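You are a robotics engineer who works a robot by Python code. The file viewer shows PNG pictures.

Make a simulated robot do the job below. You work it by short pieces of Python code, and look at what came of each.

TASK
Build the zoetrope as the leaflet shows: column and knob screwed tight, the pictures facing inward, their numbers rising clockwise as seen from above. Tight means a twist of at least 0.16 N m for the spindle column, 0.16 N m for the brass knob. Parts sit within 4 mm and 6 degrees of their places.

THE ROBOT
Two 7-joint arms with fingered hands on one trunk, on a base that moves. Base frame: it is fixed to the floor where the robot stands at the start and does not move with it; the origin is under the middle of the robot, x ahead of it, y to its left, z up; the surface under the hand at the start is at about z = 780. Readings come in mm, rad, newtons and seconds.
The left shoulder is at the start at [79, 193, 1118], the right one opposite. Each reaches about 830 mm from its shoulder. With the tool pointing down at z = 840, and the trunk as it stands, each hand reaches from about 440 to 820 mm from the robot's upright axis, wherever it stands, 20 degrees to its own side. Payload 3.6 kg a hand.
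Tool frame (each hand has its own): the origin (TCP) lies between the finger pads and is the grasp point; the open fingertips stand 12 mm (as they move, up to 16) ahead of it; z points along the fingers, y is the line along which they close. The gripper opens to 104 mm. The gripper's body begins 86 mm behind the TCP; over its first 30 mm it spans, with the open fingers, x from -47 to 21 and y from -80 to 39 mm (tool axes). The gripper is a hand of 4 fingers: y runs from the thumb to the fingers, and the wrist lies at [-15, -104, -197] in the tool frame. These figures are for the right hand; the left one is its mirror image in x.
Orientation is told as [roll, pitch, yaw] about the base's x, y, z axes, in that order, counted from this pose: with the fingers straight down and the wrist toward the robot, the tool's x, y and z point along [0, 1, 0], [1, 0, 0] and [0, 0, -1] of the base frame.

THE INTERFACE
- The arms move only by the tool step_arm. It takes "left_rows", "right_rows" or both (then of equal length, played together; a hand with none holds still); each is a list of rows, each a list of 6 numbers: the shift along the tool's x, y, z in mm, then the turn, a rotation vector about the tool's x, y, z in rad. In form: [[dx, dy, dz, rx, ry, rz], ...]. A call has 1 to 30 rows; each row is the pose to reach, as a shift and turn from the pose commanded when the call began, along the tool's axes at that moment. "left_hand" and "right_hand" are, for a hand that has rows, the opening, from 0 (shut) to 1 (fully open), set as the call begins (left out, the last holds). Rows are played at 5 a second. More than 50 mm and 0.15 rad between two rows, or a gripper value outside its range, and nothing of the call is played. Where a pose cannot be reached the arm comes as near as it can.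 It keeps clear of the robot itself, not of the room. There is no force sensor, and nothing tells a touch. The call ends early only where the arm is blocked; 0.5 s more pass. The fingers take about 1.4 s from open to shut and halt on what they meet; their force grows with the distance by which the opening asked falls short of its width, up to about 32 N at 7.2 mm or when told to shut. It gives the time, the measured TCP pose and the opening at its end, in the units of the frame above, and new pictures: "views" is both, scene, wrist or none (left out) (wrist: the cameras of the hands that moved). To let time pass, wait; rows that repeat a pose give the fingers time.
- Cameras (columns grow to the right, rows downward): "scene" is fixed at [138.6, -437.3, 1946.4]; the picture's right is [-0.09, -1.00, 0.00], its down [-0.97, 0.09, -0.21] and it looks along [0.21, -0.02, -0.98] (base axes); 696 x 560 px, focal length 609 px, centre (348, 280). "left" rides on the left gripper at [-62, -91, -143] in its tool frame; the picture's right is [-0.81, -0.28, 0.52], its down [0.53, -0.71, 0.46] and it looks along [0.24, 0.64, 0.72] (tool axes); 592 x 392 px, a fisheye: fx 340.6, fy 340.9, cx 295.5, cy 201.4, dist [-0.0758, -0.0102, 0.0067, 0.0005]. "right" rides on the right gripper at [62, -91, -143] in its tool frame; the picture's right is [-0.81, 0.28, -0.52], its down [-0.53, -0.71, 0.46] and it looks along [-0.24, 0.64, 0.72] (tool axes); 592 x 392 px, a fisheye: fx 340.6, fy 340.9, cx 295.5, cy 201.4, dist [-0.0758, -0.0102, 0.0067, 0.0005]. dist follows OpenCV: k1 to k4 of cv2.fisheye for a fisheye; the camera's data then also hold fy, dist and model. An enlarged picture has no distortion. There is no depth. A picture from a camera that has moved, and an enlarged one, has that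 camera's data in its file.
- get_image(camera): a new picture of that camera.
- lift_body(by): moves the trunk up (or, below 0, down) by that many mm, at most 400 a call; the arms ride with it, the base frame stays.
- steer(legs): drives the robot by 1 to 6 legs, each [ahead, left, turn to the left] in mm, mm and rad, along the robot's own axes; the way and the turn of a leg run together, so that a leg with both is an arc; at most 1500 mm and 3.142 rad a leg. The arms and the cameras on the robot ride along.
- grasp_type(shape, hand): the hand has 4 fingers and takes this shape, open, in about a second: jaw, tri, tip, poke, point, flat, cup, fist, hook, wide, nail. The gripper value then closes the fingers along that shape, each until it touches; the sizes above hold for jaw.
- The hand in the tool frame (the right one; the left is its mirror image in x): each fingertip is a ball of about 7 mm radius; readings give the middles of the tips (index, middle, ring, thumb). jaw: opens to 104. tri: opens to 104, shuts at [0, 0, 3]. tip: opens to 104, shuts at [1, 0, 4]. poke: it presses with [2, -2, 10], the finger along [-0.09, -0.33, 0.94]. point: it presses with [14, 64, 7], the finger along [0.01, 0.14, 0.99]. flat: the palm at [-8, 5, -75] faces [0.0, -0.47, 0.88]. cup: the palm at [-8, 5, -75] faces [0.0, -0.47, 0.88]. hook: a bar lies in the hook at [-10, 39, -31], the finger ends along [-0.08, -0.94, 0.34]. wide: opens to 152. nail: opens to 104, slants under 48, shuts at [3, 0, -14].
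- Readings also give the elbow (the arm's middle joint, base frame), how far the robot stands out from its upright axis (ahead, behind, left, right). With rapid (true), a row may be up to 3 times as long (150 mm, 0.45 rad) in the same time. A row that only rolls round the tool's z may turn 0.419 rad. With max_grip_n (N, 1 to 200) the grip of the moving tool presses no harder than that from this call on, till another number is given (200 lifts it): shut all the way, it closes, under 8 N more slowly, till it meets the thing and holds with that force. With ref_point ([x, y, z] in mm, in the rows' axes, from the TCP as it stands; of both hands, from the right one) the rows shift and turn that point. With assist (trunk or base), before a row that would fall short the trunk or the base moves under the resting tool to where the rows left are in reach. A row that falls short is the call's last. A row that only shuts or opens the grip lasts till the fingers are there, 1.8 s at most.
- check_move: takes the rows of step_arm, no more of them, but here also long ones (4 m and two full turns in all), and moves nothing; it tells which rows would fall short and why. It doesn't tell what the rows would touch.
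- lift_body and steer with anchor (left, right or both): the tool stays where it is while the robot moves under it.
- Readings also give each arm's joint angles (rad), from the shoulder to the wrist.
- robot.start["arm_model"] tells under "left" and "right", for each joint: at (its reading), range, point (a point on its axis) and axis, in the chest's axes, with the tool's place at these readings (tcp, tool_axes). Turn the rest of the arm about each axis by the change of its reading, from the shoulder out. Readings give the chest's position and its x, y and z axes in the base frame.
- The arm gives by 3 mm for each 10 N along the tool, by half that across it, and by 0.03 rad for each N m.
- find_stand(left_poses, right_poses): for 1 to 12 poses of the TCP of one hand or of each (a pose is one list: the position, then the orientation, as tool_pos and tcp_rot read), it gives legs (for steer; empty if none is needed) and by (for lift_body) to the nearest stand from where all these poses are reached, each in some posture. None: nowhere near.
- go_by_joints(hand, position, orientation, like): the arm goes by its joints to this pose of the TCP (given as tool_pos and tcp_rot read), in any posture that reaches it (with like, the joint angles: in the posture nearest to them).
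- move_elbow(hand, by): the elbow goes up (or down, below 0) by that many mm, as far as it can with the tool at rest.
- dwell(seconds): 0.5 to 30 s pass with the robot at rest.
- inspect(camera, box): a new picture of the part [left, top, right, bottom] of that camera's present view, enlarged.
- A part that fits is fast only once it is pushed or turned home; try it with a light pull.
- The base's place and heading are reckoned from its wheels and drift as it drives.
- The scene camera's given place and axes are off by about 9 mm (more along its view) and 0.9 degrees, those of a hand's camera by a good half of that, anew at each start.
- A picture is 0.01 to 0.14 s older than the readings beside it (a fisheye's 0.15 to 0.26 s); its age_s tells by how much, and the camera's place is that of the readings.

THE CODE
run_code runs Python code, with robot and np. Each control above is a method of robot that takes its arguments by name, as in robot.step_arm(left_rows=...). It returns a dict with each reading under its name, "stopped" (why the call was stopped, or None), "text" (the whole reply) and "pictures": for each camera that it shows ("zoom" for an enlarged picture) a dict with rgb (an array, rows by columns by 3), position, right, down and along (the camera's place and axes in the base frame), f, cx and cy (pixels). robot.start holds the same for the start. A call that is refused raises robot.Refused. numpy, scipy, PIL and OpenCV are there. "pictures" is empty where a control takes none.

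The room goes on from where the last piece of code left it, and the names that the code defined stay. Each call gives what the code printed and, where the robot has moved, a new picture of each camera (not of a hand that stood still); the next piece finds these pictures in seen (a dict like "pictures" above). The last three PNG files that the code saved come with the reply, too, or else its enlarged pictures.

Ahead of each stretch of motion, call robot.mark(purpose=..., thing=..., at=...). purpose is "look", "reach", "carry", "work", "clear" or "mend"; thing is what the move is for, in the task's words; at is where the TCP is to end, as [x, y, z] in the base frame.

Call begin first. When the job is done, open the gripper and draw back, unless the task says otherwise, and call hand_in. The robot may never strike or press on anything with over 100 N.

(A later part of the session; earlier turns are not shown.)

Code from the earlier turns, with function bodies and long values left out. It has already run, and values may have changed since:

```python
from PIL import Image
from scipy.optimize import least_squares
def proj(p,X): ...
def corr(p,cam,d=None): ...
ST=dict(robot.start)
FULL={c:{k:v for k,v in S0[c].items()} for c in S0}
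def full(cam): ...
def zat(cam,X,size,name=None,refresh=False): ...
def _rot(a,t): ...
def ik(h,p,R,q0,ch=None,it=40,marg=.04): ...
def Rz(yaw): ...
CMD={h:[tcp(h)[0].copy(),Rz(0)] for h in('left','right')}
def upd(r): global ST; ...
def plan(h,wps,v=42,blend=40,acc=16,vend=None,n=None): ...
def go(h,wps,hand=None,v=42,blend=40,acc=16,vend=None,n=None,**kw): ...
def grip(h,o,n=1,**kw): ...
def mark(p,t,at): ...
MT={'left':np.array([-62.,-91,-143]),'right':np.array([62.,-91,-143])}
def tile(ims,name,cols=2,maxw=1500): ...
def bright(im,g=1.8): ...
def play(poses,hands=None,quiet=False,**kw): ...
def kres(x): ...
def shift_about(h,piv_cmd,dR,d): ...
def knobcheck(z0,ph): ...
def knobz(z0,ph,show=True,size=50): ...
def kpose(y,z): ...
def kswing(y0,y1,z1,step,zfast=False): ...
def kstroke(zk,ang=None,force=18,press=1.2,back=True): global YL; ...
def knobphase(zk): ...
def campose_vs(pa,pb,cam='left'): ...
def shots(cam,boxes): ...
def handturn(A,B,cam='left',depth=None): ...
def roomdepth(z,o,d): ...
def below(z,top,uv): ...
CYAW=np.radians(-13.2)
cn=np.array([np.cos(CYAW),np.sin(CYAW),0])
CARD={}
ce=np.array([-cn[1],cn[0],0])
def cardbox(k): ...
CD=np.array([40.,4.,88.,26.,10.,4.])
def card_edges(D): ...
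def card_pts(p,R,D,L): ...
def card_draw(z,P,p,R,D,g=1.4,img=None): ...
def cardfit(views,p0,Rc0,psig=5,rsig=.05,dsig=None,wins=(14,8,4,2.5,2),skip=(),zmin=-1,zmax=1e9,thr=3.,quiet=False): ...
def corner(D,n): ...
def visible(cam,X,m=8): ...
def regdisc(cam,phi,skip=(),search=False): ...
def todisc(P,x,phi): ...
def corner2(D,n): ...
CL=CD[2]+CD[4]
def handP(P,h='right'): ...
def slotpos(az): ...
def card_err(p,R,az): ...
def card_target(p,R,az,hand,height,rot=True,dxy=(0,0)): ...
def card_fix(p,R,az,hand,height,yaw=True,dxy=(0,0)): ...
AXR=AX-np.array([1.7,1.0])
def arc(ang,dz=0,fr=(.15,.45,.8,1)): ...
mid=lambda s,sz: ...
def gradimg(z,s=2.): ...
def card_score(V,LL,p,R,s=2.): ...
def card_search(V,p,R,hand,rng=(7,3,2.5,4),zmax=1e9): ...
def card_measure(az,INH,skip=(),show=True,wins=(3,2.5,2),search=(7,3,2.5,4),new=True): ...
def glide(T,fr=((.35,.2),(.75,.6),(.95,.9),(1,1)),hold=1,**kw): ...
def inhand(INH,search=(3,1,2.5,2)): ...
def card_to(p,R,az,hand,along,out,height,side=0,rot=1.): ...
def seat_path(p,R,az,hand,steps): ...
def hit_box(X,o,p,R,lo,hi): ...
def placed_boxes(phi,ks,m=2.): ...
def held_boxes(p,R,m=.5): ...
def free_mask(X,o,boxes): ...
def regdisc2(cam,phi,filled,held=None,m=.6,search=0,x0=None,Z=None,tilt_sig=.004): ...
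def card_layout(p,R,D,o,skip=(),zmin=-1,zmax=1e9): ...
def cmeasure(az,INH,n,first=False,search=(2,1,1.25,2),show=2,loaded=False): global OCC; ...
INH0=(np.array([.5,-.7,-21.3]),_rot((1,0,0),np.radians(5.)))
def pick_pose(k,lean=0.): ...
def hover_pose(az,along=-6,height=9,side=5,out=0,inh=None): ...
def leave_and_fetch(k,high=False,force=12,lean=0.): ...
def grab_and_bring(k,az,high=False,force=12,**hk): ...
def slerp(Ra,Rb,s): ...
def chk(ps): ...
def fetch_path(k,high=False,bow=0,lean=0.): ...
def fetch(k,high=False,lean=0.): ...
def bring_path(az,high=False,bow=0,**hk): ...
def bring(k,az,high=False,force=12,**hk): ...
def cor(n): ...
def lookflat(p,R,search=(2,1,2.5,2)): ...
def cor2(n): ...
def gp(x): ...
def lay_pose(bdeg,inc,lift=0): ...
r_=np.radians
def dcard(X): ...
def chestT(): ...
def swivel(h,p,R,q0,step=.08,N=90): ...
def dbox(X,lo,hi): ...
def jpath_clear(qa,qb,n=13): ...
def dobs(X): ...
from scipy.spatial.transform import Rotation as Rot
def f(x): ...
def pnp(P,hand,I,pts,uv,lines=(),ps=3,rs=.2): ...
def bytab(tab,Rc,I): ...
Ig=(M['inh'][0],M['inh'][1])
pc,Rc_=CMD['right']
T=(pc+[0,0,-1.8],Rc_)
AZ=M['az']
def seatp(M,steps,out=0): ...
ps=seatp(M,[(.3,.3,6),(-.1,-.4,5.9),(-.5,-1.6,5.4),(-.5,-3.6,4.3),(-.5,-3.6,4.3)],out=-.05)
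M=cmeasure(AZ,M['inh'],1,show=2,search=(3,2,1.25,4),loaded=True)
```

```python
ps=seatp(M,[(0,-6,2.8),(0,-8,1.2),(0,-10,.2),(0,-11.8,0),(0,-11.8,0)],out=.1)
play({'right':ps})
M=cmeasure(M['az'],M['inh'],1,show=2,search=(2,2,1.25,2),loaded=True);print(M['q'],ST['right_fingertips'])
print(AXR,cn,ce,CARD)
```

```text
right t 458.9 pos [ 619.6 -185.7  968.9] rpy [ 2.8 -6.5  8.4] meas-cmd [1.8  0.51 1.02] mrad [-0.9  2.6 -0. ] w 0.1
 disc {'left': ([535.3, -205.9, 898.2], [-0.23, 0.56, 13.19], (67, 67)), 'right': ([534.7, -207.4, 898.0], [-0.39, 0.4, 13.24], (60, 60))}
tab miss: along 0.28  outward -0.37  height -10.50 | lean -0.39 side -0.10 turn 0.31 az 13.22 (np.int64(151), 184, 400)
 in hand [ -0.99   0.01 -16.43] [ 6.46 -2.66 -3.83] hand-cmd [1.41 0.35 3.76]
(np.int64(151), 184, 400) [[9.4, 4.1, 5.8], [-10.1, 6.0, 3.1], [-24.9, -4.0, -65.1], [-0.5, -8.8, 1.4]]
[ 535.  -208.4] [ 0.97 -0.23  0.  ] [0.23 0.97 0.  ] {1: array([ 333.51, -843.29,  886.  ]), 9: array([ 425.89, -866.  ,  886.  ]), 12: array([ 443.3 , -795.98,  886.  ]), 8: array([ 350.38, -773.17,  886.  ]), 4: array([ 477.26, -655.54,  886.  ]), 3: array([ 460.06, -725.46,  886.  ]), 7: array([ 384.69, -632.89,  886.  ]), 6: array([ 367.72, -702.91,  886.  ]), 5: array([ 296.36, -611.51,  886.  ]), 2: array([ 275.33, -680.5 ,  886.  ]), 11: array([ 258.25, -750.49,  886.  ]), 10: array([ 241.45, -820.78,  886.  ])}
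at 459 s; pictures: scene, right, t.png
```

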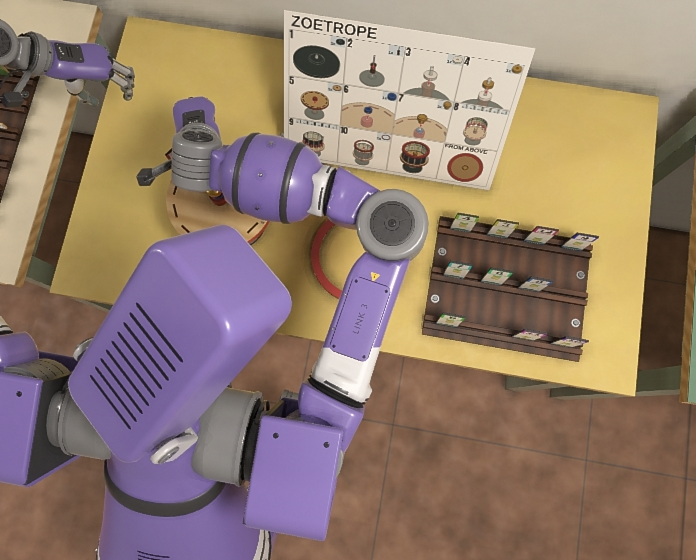

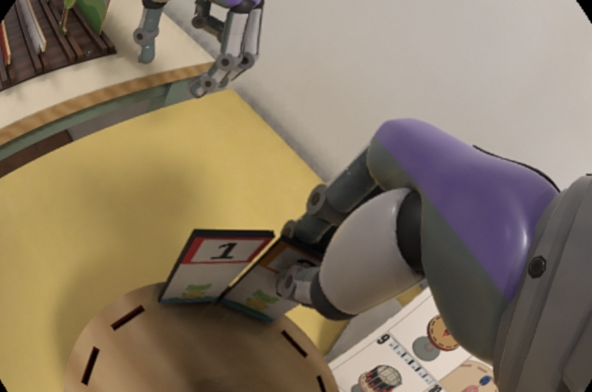

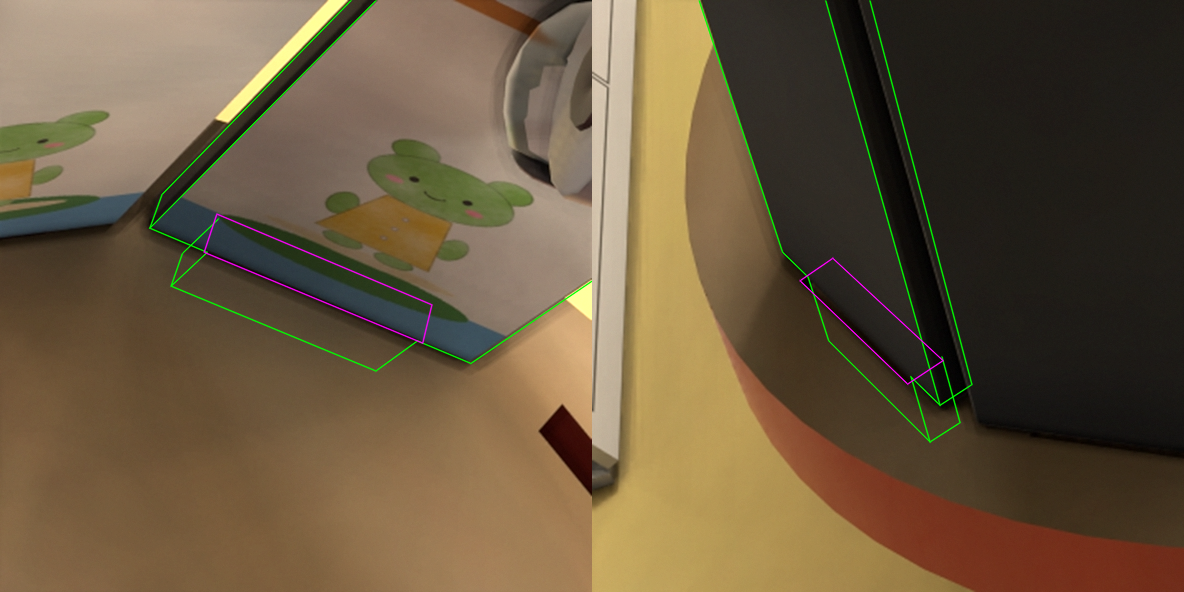

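```python
def index_disc(M,target=13.4,dz=1.5):
    ang=np.radians(target+30)-M['az'];ps=arc(ang,dz,fr=(.06,.22,.45,.68,.87,.97,1));ps+=[ps[-1]]
    mark('work','disc',ps[-1][0]);play({'right':ps},quiet=True)
index_disc(M)
p_,R_=CMD['right'];mark('clear','card 2',np.r_[p_[:2],1024])
grip('right',.24,quiet=True);print(ST['right_fingertips'])
go('right',[(np.r_[p_[:2],1030],R_)],v=30,acc=12,vend=10)
upd(robot.grasp_type(shape='tip',hand='right'));print(ST['right_fingertips'])
for c_ in('left','right'): full(c_)
OCC=[]
x,Z=regdisc2('left',r_(13.4),(1,2),None,search=6);print(x[:3],np.degrees(x[3:]),regdisc2.q)
a=zat('left',slotpos(r_(43))+[0,0,40],150);b=zat('right',slotpos(r_(55))+[0,0,40],150);tile([bright(a['rgb'],1.4),bright(b['rgb'],1.4)],'t',2)
```

```text
[[8.7, 18.8, 3.7], [-9.1, 18.7, 3.9], [-25.1, -6.6, -55.2], [0.1, -20.5, 1.8]]
right t 463.5 pos [ 594.7 -148.1 1031.5] rpy [ 3.  -6.5 38.6] meas-cmd [-0.72 -0.51  1.5 ] mrad [1.  4.2 1.7] w 26.0
[[0.9, 57.9, 3.0], [-8.6, -4.3, -43.0], [-25.1, -6.6, -55.2], [0.1, -58.7, 2.6]]
[ 535.46 -205.83  897.88] [ 0.13  0.11 13.61] (79, 79)
at 464 s; pictures: scene, right, t.png
```

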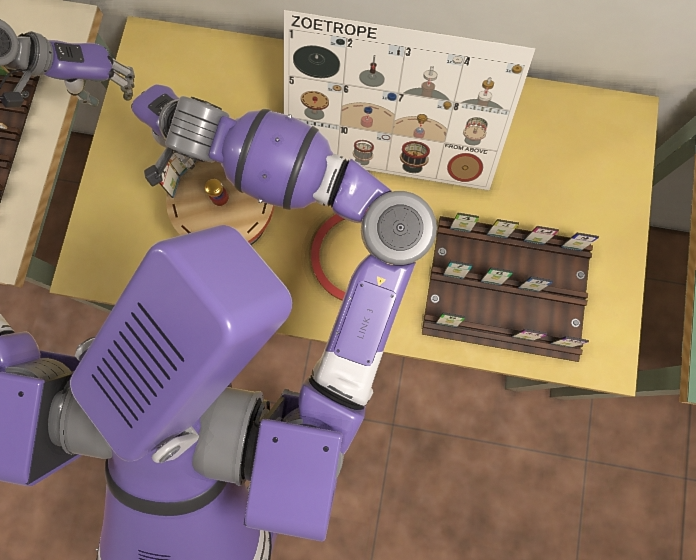

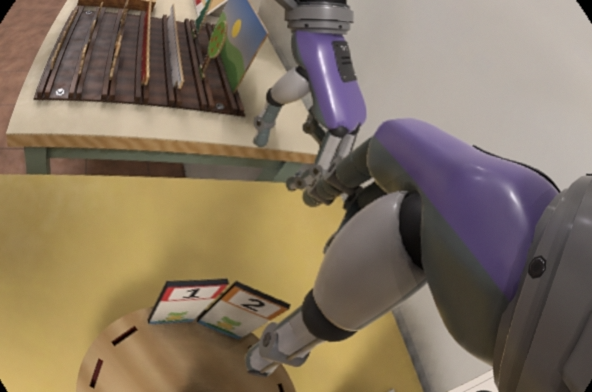

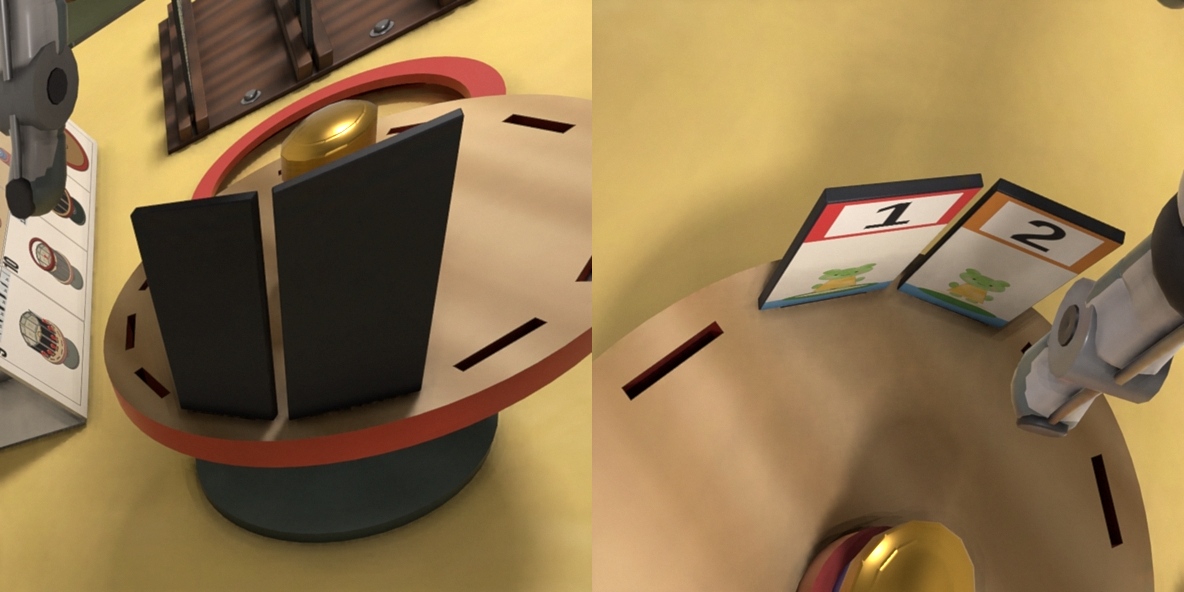

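```python
AZ=x[5]
INH_TRI=INH0;INH0=(np.array([1.0,-3,-15.]),Rot.from_rotvec(np.radians([0,0,-3])).as_matrix())
def fetch_path(k,high=False,bow=0,lean=0.):
    p_,R_=CMD['right'];pk,Rk=pick_pose(k,lean);up=np.r_[p_[:2],max(1024,p_[2])]
    mid=up*.3+pk*.7+cn*bow-ce*bow*.3;mid[2]=1000 if high else 975
    wps=[(up,R_)]+([(np.r_[(up*.72+mid*.28)[:2],1030],slerp(R_,Rk,.25))] if high else [])+[(mid,slerp(R_,Rk,.8)),(pk+[0,0,72],Rk),(pk,Rk)]
    bl=[16]+([40] if high else [])+[70,32]
    if p_[2]>1020: wps=wps[1:];bl=bl[1:]
    ps=plan('right',wps,v=47,acc=15,blend=bl,vend=4);return ps+[ps[-1]]
def rackfit(k,lean=0.):
    full('right');P=corr(FULL['right'],'right');hand=handP(P)
    z=zat('right',CARD[k]-[0,0,40],115);V=[(z,corr(z,'right'))]
    p,R=CARD[k].copy(),Rz(CYAW)@_rot((1,0,0),np.radians(lean));p,R=card_search(V,p,R,hand,(2,1,2.5,2),zmax=88)
    p,R,D=cardfit(V,p,R,psig=1.5,rsig=.02,wins=(3,2.5,2),thr=2,zmax=89.5)
    I=(hand[1].T@(p-hand[0]),hand[1].T@R)
    print('card',k,'in hand',I[0],np.degrees(Rot.from_matrix(I[1]).as_rotvec()),cardfit.q,'hand-cmd',hand[0]-CMD['right'][0]);rackfit.im=card_draw(z,V[0][1],p,R,D);return I
def fetch(k,high=False,lean=0.,opening=.26):
    b0={2:30,5:70}.get(k,0)
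    for bow in(b0,b0+40,b0+80):
        ps=fetch_path(k,high,bow,lean)
        if chk(ps).startswith('every'): break
    else: raise Exception(chk(ps))
    mark('reach','card %d'%k,ps[-1][0]);play({'right':ps},{'right':opening});print('elbow',ST['right_elbow'])
    return rackfit(k,lean)
OCC=[];I=fetch(3);Image.fromarray(rackfit.im).save('u.png');print(ST['right_fingertips'])
```

```text
right t 468.5 pos [ 462.7 -727.8  869.6] rpy [ -0.1   0.1 -15.8] meas-cmd [ 0.04 -0.54  0.1 ] mrad [-1.6  1.5  7.7] w 25.8
elbow [71.9, -674.1, 1102.2]
card 3 in hand [  0.27  -4.68 -11.58] [-1.73 -0.02 -1.5 ] (np.int64(69), 87, 129) hand-cmd [ 0.47 -1.31  2.76]
[[0.6, 19.4, 3.7], [-9.2, -3.7, -47.7], [-25.2, -7.2, -55.9], [1.3, -21.4, 3.8]]
at 469 s; pictures: scene, right, u.png
```

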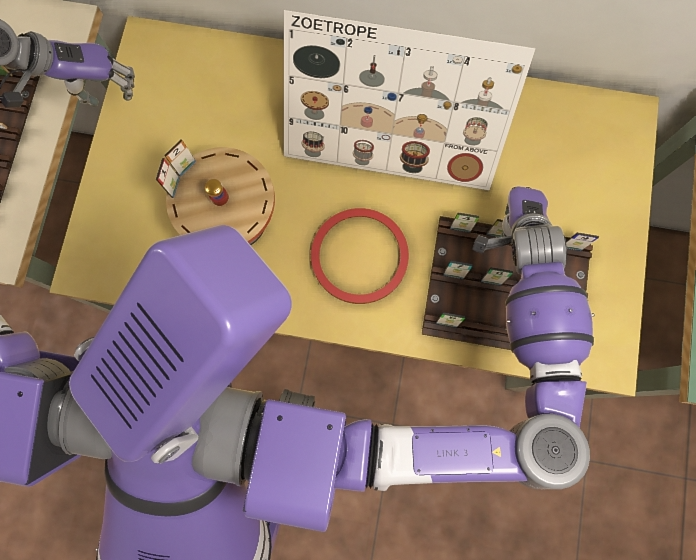

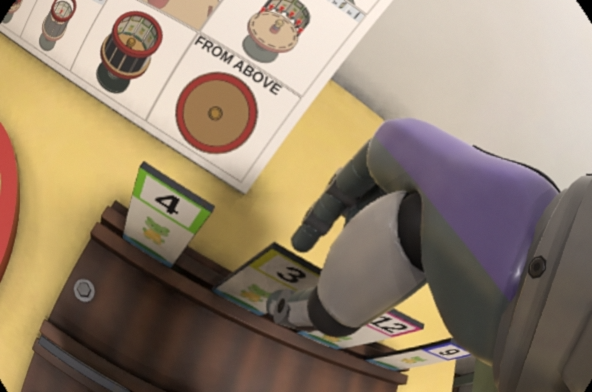

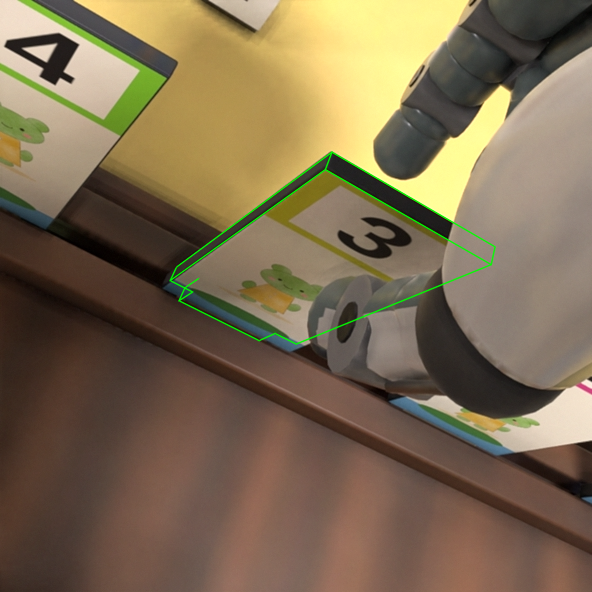

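```python
grip('right',0,max_grip_n=12,quiet=True);print(ST['right_fingertips'])
p0,Rc_=CMD['right'];mark('carry','card 3',p0+[0,0,40])
play({'right':[(p0+[0,0,d],Rc_) for d in(.5,4,12,24,36,42)]});print(ST['right_fingertips'])
I=(np.array([.3,-4.3,-11.6]),Rot.from_rotvec(np.radians([0,0,-3])).as_matrix())
INH=inhand(I,search=(7,3,2.5,4))
hand=handP(corr(FULL['right'],'right'));p=hand[0]+hand[1]@INH[0];R=hand[1]@INH[1]
z=zat('right',p+R@[0,0,50],120);Image.fromarray(card_draw(z,corr(z,'right'),p,R,CD)).save('u.png')
```

```text
[[2.6, 4.5, 3.4], [-8.8, -2.3, -48.7], [-24.5, -7.6, -57.0], [0.0, -8.2, 3.3]]
right t 471.7 pos [ 463.2 -727.4  912.5] rpy [ -0.1   0.  -15.8] meas-cmd [ 0.54 -0.14  1.  ] mrad [-1.9  0.6  7.7] w 0.0
[[4.9, 4.9, 3.9], [-7.5, -1.7, -59.2], [-24.8, -5.2, -65.9], [-0.8, -6.2, 1.6]]
in hand [ -4.13  -2.6  -10.51] [ 7.06  1.63 -2.23] tab [ -1.52 -14.99  89.09] (np.int64(62), 77, 340) [[4.9, 4.9, 3.9], [-7.5, -1.7, -59.2]] [-0.8, -6.2, 1.6]
at 472 s; pictures: scene, right, u.png
```

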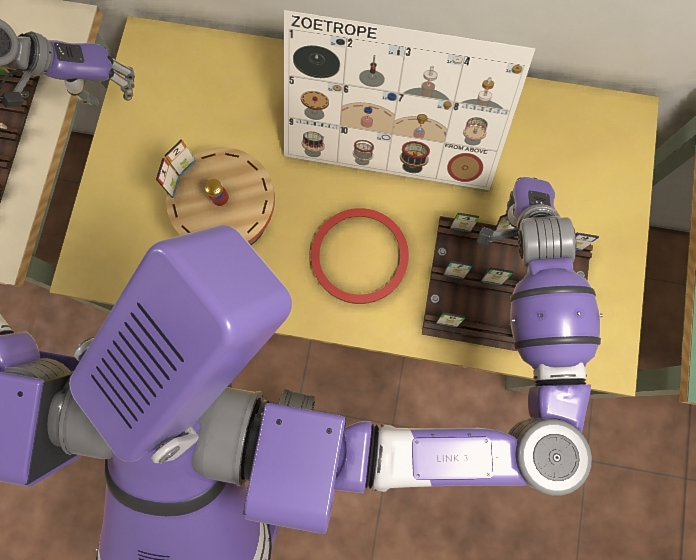

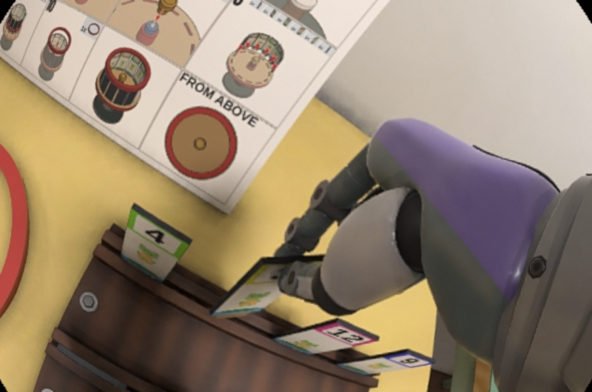

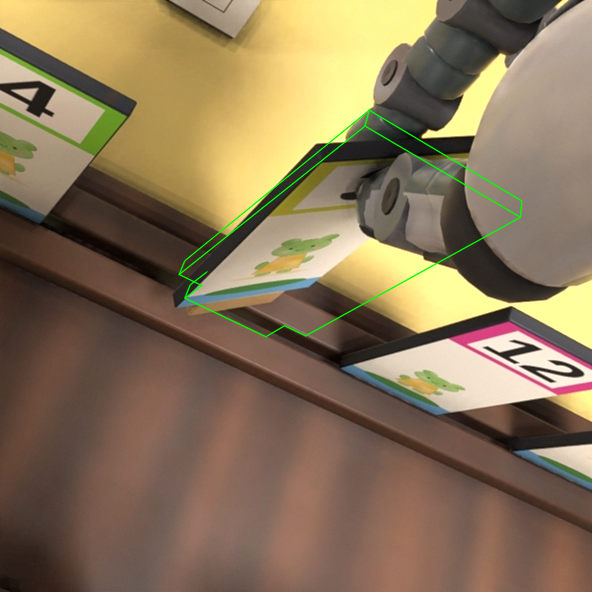

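```python
P=corr(z,'right');Ig=(np.array([1,-1,-11.6]),Rot.from_rotvec(np.radians([3,0,-35])).as_matrix())
p,R=pnp(P,hand,Ig,[[19.72,-2,0],[19.72,-2,89.4],[-19.72,-2,89.4]],[[311,163],[184,306],[307,286]],[([19.72,-2,0],[-19.72,-2,0],(395,158))],ps=4,rs=.3)
p,R,_=cardfit([(z,P)],p,R,psig=1,rsig=.03,wins=(3,2.5),thr=2)
INH=(hand[1].T@(p-hand[0]),hand[1].T@R);print(INH[0],np.degrees(Rot.from_matrix(INH[1]).as_rotvec()),cardfit.q);im0=card_draw(z,P,p,R,CD)
mark('mend','card 3',CMD['right'][0])
grip('right',0,n=4,max_grip_n=6,quiet=True);print(ST['right_fingertips'])
hand=handP(corr(full('right'),'right'));z=zat('right',p+R@[0,0,50],120);P=corr(z,'right')
tile([im0,card_draw(z,P,hand[0]+hand[1]@INH[0],hand[1]@INH[1],CD)],'u',2)
```

```text
[ 0.3  0.4 -2.1  0.   2.1 -0.2  0.4  0.2  1.3  4.4  0.2 -0.2  0.1]
[ 3.46 -0.42 -4.  ] [  6.54  -1.81 -33.79] (np.int64(127), 137, 167)
[[2.8, 1.2, 1.0], [-7.5, -1.7, -59.2], [-24.8, -5.2, -65.9], [-8.7, -0.9, -1.1]]
at 473 s; pictures: scene, u.png
```

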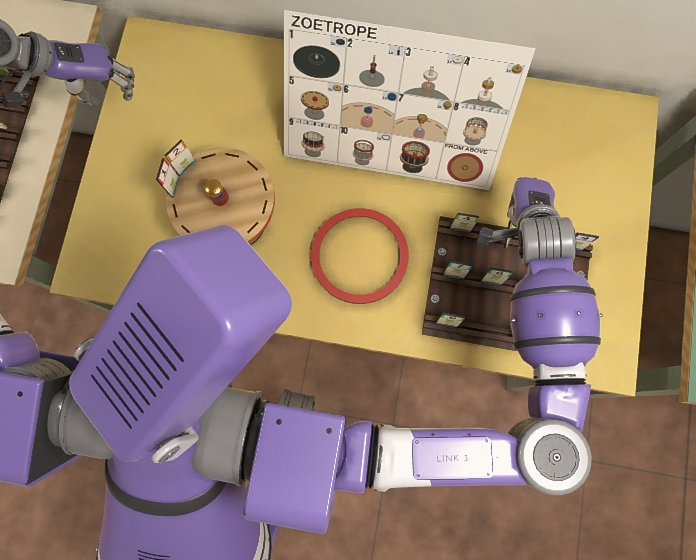

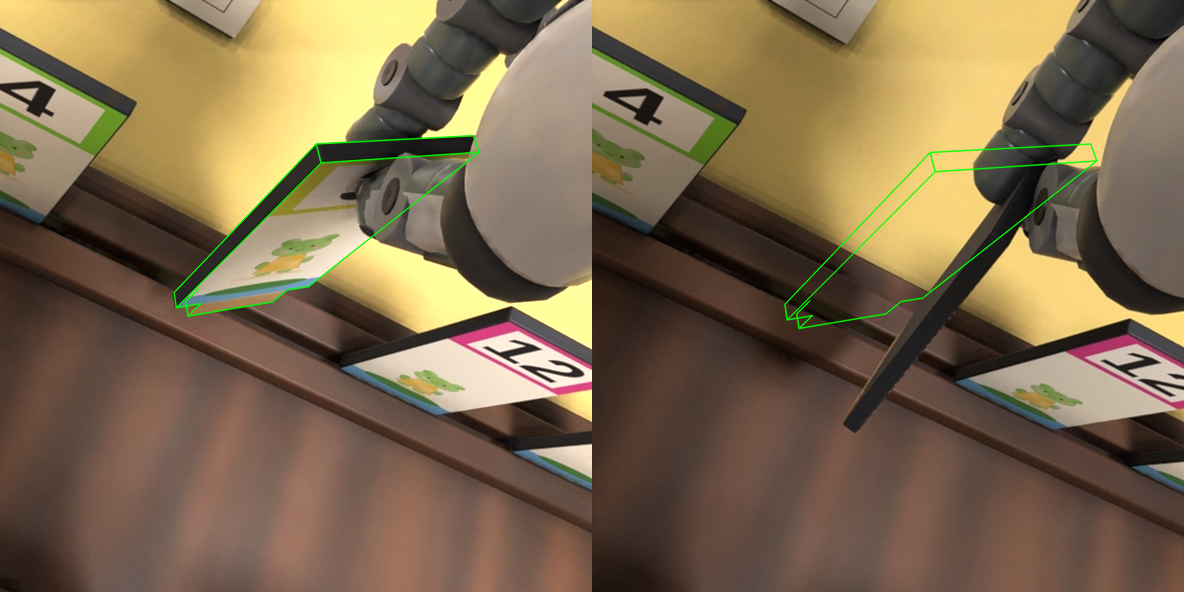

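```python
X=np.array([460,-727,865.])
for c_ in('right','scene','left'): full(c_)
a=zat('right',X,130);b=zat('scene',X,200);a2=zat('right',hand[0]+hand[1]@[-2,0,5],50)
ims=[bright(FULL['right']['rgb'],1.3),bright(a['rgb'],1.6),bright(a2['rgb'],1.8),b['rgb']]
try: c=zat('left',X,200);ims.append(bright(c['rgb'],1.5))
except Exception as e: print(e)
tile(ims,'t',2)
```

```text
-18 is not a number from 0 to 392
at 473 s; pictures: t.png
```

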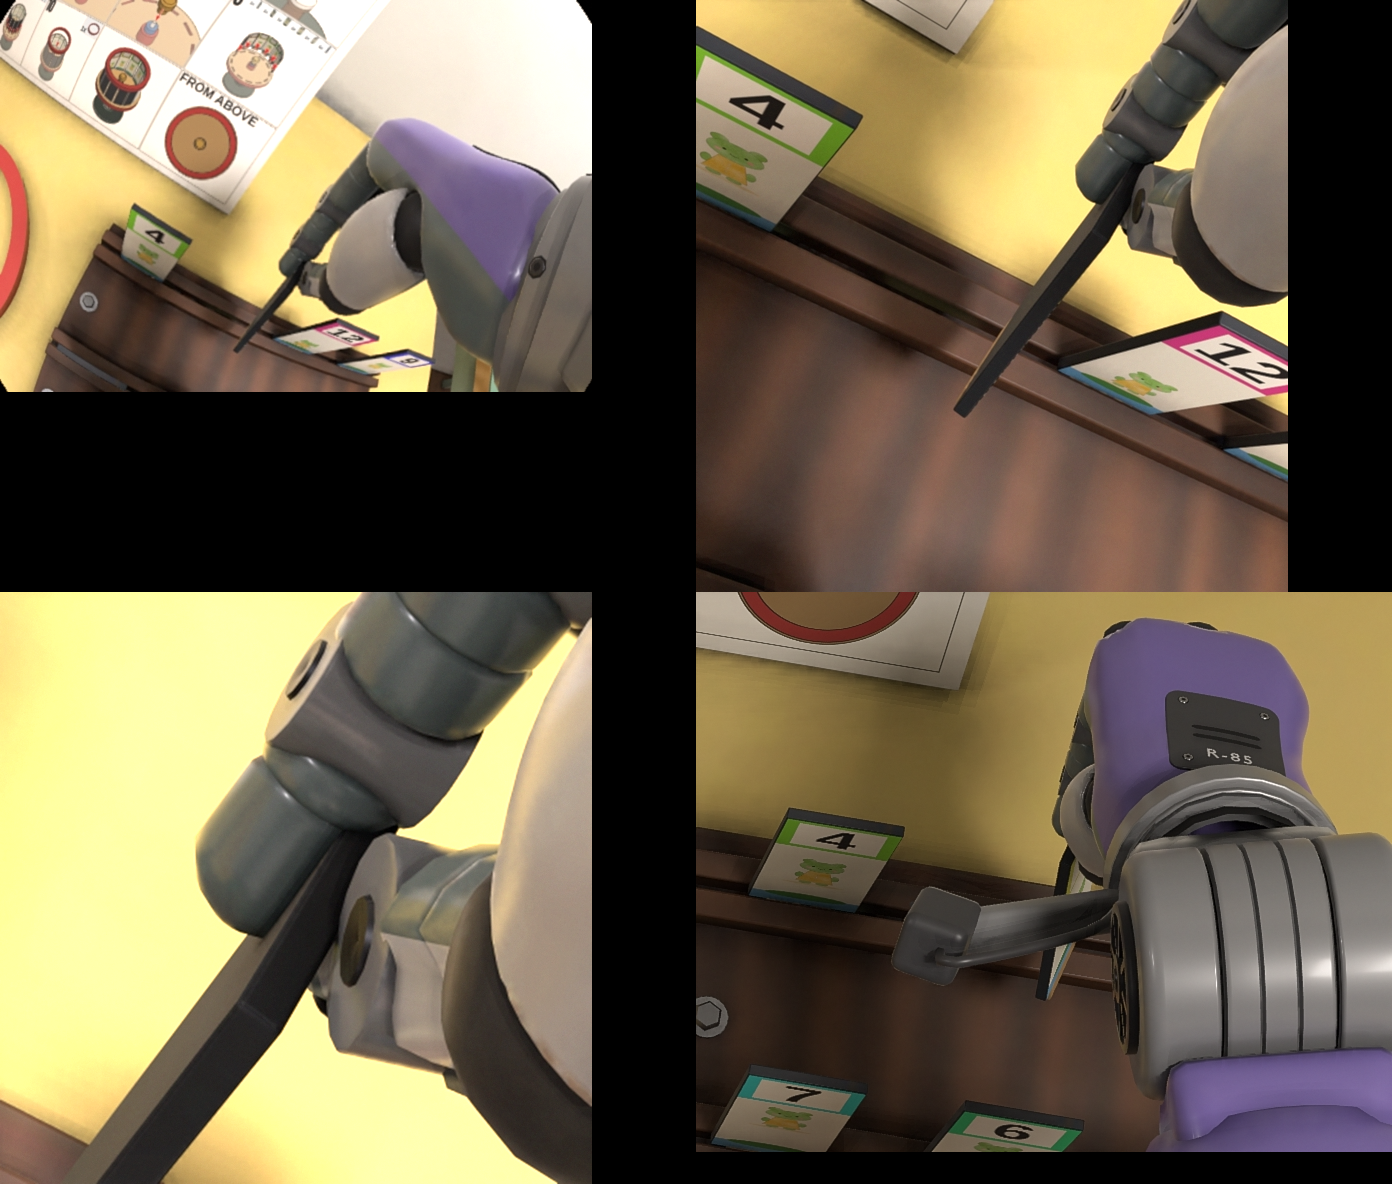

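```python
hand=handP(corr(FULL['right'],'right'));Pa,Pb,Pa2=corr(a,'right'),corr(b,'scene'),corr(a2,'right')
def pose(x): return hand[0]+hand[1]@x[:3],hand[1]@Rot.from_rotvec(x[3:]).as_matrix()
def lin(P,A,B,u):
    U=proj(P,np.array([A,B]));d=U[1]-U[0];return (np.array(u)-U[0])@np.array([-d[1],d[0]])/np.linalg.norm(d)
def f(x):
    p,R=pose(x);C=lambda *q:p+R@np.array(q,float)
    r=list(proj(Pa,C(19.72,2,89.4))-[258,408])+list(proj(Pa,C(19.72,-2,89.4))-[268,416])
    r+=list((proj(Pa2,C(19.72,2,0))-[241,1001-592])/2)+list((proj(Pa2,C(19.72,-2,0))-[279,1024-592])/2)
    r+=list((proj(Pb,C(19.72,0,89.4))-[1042-696,997-592])/4)
    r+=[lin(Pb,C(19.72,0,0),C(19.72,0,89.4),(1058-696,897-592))/4,lin(Pa2,C(19.72,2,0),C(-19.72,2,0),(325,850-592))/2]
    return np.r_[r,(x[2]-0)/10]
s=least_squares(f,np.r_[-3,0,0,0,0,-1.2]);print(s.x[:3],np.degrees(s.x[3:]),s.fun.round(1));p,R=pose(s.x)
p,R,_=cardfit([(a,Pa),(a2,Pa2)],p,R,psig=1,rsig=.02,wins=(4,3,2.5),thr=2);print(cardfit.q)
INH=(hand[1].T@(p-hand[0]),hand[1].T@R);print(INH[0],np.degrees(Rot.from_matrix(INH[1]).as_rotvec()),INH[1])
print('top',p,'tab',[p+R@[sx*12.9,0,CL] for sx in(1,-1)],R)
for t in ST['right_fingertips']: print(INH[1].T@(np.array(t)-INH[0]))
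tile([card_draw(a,Pa,p,R,CD),card_draw(a2,Pa2,p,R,CD),card_draw(b,Pb,p,R,CD)],'t',2)
```

```text
[-4.02  1.96  1.93] [ 17.89   1.75 -76.02] [-1.  -0.5  1.   0.3 -0.8 -1.4  0.7  1.4 -0.   1.1  1.4  0.1  0.2]
(np.int64(104), 146, 268)
[-3.85  1.24  0.61] [ 18.03   1.61 -75.51] [[ 0.26  0.95 -0.16]
 [-0.95  0.21 -0.24]
 [-0.2   0.21  0.96]]
top [ 464.95 -730.86  913.67] tab [array([ 425.8 , -733.49,  820.36]), array([ 447.57, -746.33,  815.15])] [[-0.84  0.46 -0.28]
 [ 0.5   0.86 -0.09]
 [ 0.2  -0.22 -0.96]]
[ 1.67  6.42 -0.66]
[ 13.68 -16.72 -55.97]
[ 13.88 -35.39 -58.81]
[ 1.12 -5.44 -0.35]
at 473 s; pictures: t.png
```

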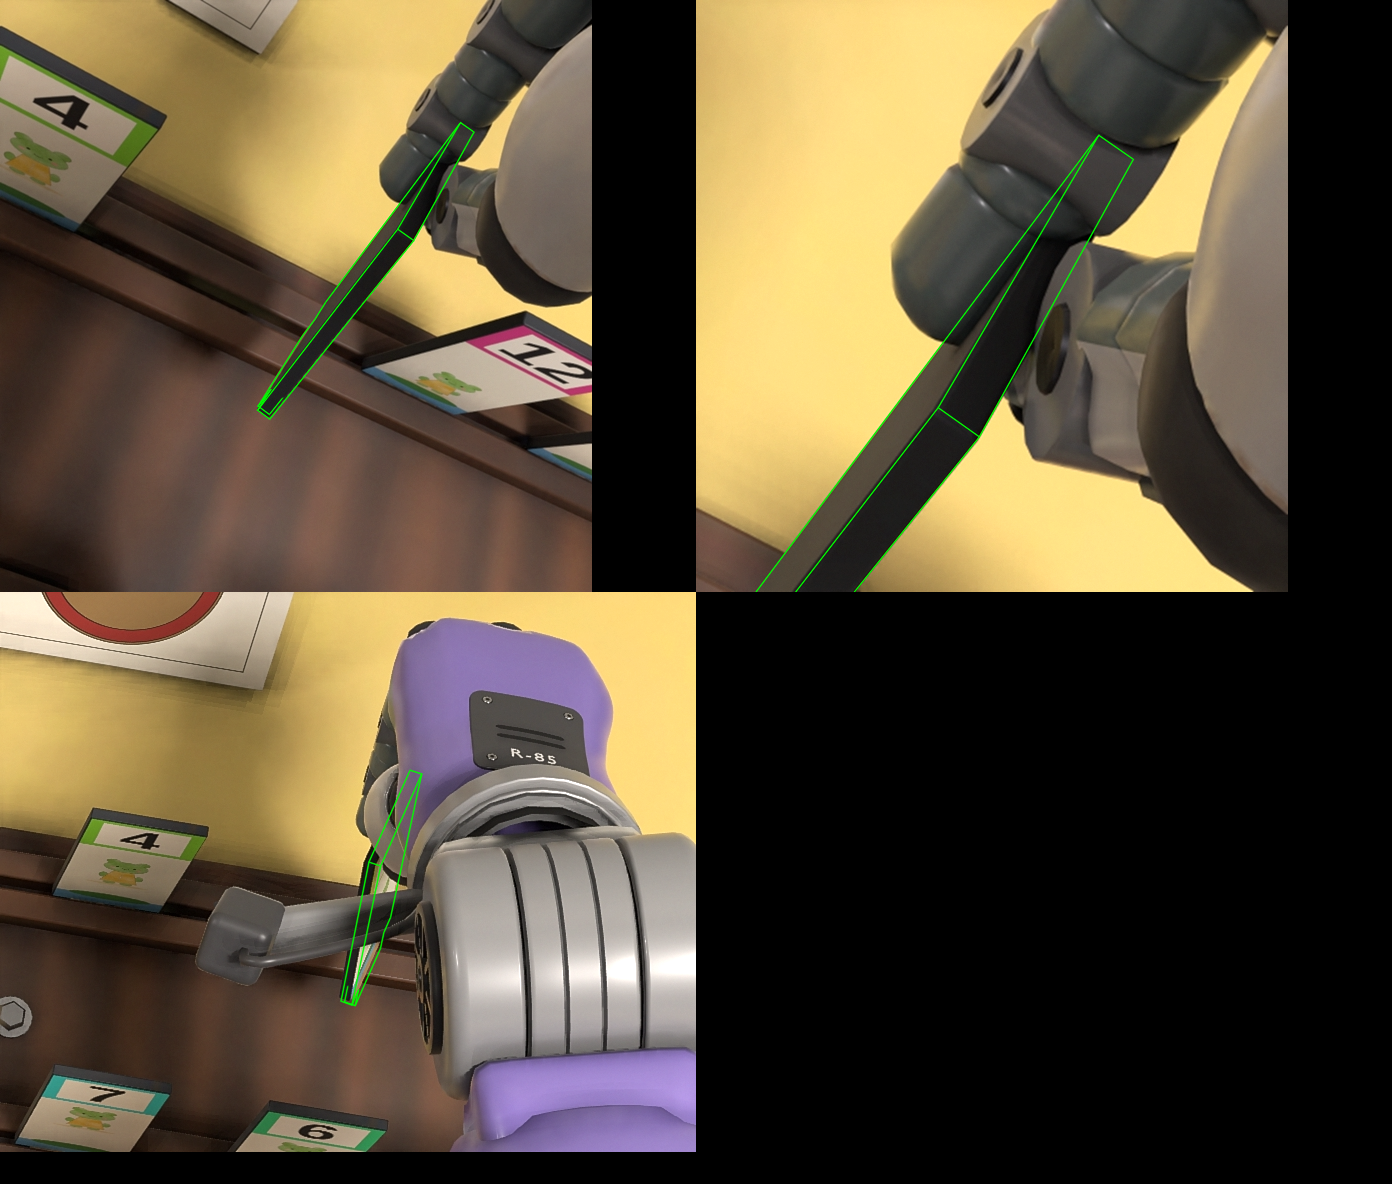

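```python
INH3=INH;hand3=hand;ims=[];NB={}
for k in(4,12):
    z=zat('right',CARD[k]-[0,0,45],120);V=[(z,corr(z,'right'))]
    pk,Rk,_=cardfit(V,CARD[k],Rz(CYAW),psig=2,rsig=.02,wins=(10,6,4,3,2.5),thr=2,zmax=84);NB[k]=(pk,Rk)
    print(k,pk,pk-CARD[k],np.degrees(Rot.from_matrix(Rz(CYAW).T@Rk).as_rotvec()),'foot',pk+Rk@[0,0,92],cardfit.q);ims.append(card_draw(z,V[0][1],pk,Rk,CD,g=1.7))
zr1=zat('right',CARD[4]-[0,0,86]-ce*25,50);zr2=zat('right',CARD[3]-[0,0,86],70)
zs1=zat('scene',CARD[4]-[0,0,86]+ce*25,100);zr3=zat('right',CARD[4]-[0,0,86]+ce*48,50)
tile(ims+[bright(zr1['rgb'],2.2),bright(zr2['rgb'],2.2),bright(zs1['rgb'],2),bright(zr3['rgb'],2.2)],'t',2)
```

```text
4 [ 475.82 -655.1   887.64] [-1.43  0.45  1.64] [-1.24  0.32  0.42] foot [ 477.89 -655.06  795.67] (np.int64(88), 90, 90)
12 [ 442.16 -794.96  885.77] [-1.14  1.01 -0.23] [0.07 0.56 0.21] foot [ 442.25 -794.07  793.77] (np.int64(101), 110, 110)
tile scale 0.8446
at 473 s; pictures: t.png
```

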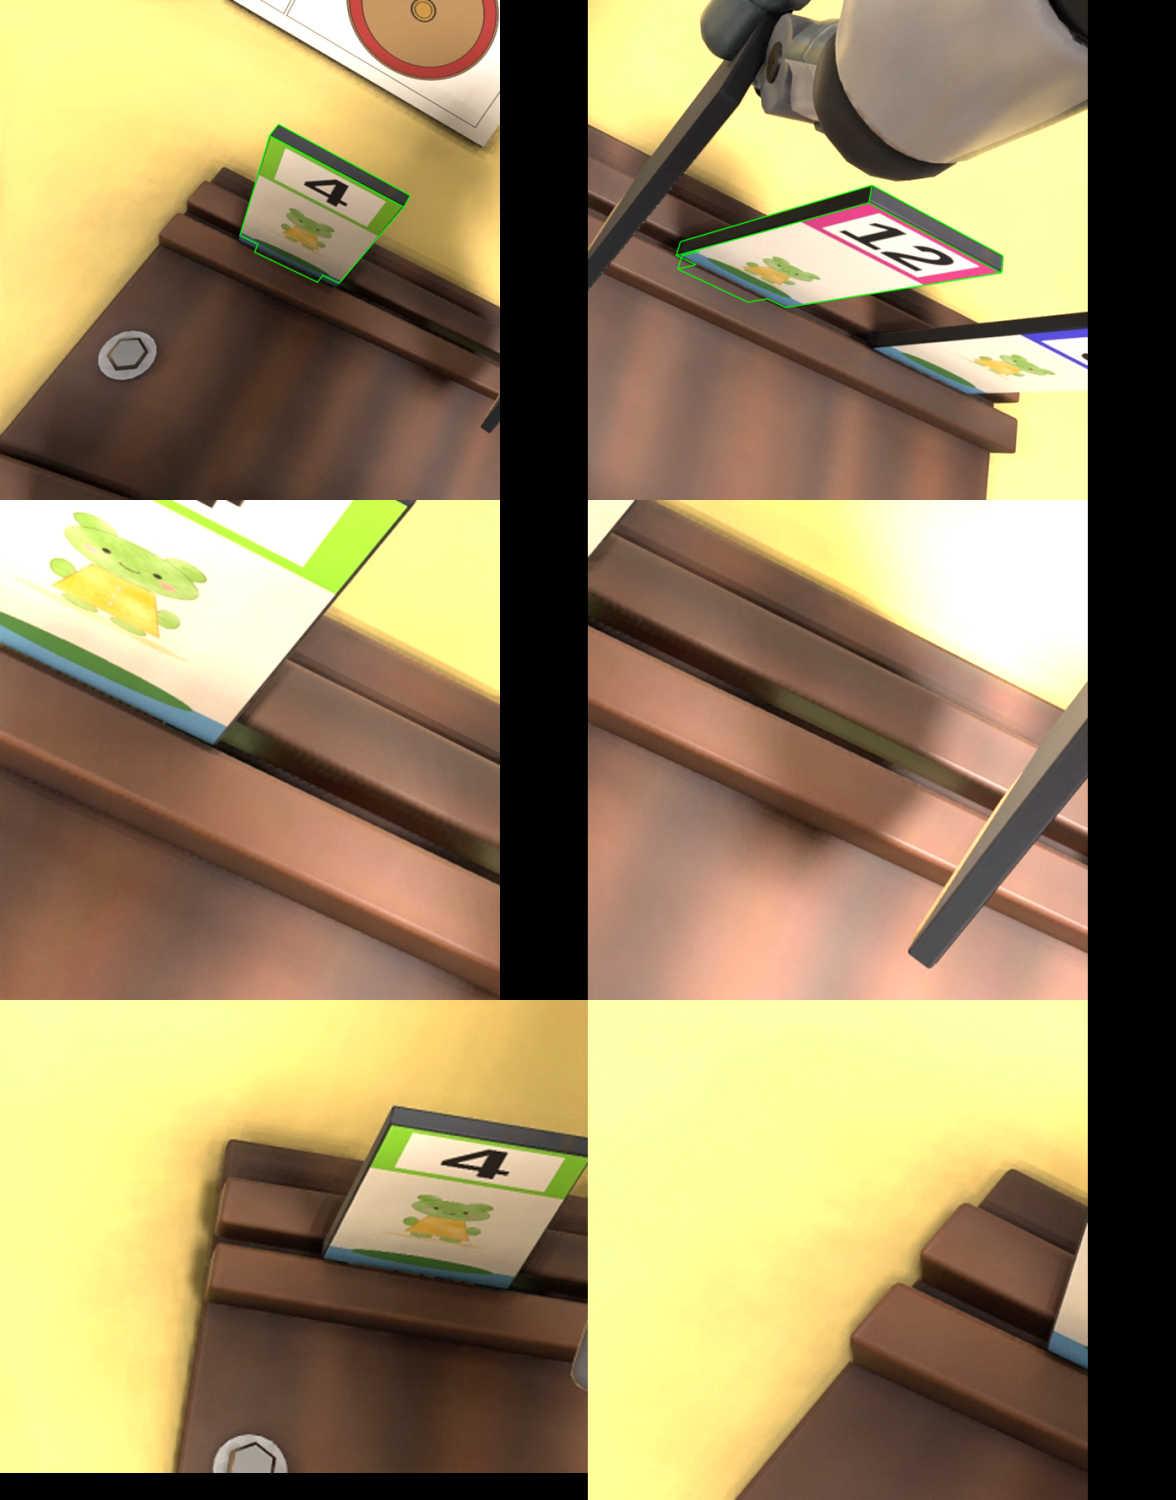

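```python
FOOT=np.array([460.0,-724.8,796.])
def railpose(I,hand,height,side=0,out=0,along=0):
    Rc=Rz(CYAW)@_rot((0,1,0),np.radians(side));Rh=Rc@I[1].T
    tab=FOOT+[0,0,height]+cn*out+ce*along;ph=tab-Rc@[0,0,CL]-Rh@I[0]
    pc,Rc_=CMD['right'];return pc+(ph-hand[0]),Rh@hand[1].T@Rc_
print('now',np.degrees(Rot.from_matrix(Rz(CYAW).T@hand3[1]@INH3[1]).as_rotvec()))
for side in(0,5,10,-5):
    T=railpose(INH3,hand3,7,side);ps=plan('right',[T],v=30,acc=8,vend=4)
    q=np.array(ST['right_joint angles'])
    for p,R in ps: q,ok,PJ=ik('right',p,R,q)
    print(side,T[0],'z axis',T[1][:,2],'cam',T[0]+T[1]@MT['right'],len(ps),chk(ps),ok,np.round(q,2),np.round(PJ[3]))
```

```text
now [ 18.34   1.94 -73.38]
0 [ 461.6  -723.77  901.52] z axis [ 0.16 -0.25 -0.96] cam [ 501.38 -599.33 1026.04] 17 every row is in reach True [ 2.03  1.28 -1.59  1.96  0.63 -1.74  2.05] [ 146. -672. 1094.]
5 [ 459.58 -732.37  901.33] z axis [ 0.18 -0.16 -0.97] cam [ 496.77 -618.98 1036.73] 17 every row is in reach True [ 2.05  1.32 -1.58  1.92  0.71 -1.66  2.02] [ 134. -674. 1098.]
10 [ 457.58 -740.92  900.38] z axis [ 0.2  -0.08 -0.98] cam [ 491.97 -639.46 1045.63] 17 every row is in reach True [ 2.06  1.36 -1.57  1.88  0.79 -1.58  1.97] [ 122. -675. 1101.]
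-5 [ 463.61 -715.18  900.93] z axis [ 0.15 -0.33 -0.93] cam [ 505.76 -580.66 1013.64] 17 every row is in reach True [ 2.    1.23 -1.61  1.98  0.55 -1.82  2.08] [ 160. -669. 1089.]
at 473 s; pictures: scene
```

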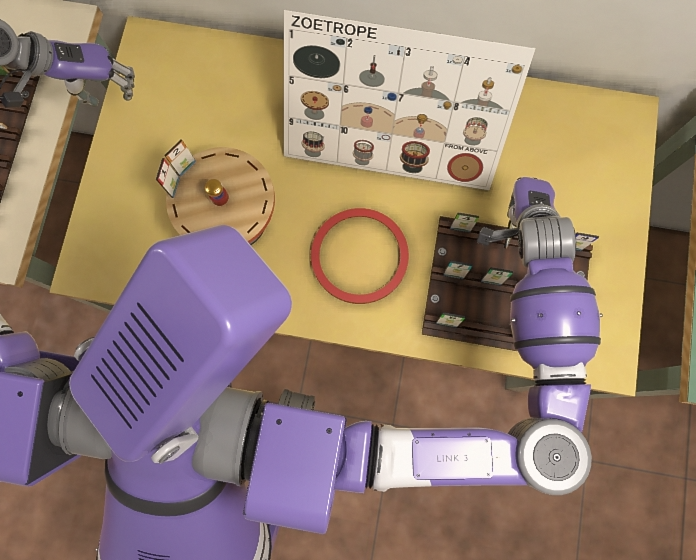

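```python
T=railpose(INH3,hand3,6,5);ps=plan('right',[T],v=40,acc=10,vend=4);ps+=[ps[-1]]
mark('mend','card 3',T[0]);play({'right':ps});print(len(ps),ST['right_fingertips'],ST['right_elbow'])
full('right');hand=handP(corr(FULL['right'],'right'));p=hand[0]+hand[1]@INH3[0];R=hand[1]@INH3[1]
a=zat('right',p+R@[0,0,45],120);a2=zat('right',p+R@[0,0,CL],50);full('scene');b=zat('scene',p+R@[0,0,50],160)
tile([bright(FULL['right']['rgb'],1.3),card_draw(a,corr(a,'right'),p,R,CD,g=1.8),card_draw(a2,corr(a2,'right'),p,R,CD,g=2.2),card_draw(b,corr(b,'scene'),p,R,CD)],'t',2)
```

```text
right t 475.9 pos [ 459.5 -731.2  899.4] rpy [ 10.7  -9.2 -91.4] meas-cmd [-0.08  1.17 -0.93] mrad [1.4 2.1 2.4] w 0.0
15 [[2.8, 1.2, 1.0], [-7.5, -1.7, -59.2], [-24.8, -5.2, -65.9], [-8.7, -0.5, -0.6]] [132.6, -672.2, 1096.7]
at 476 s; pictures: scene, right, t.png
```

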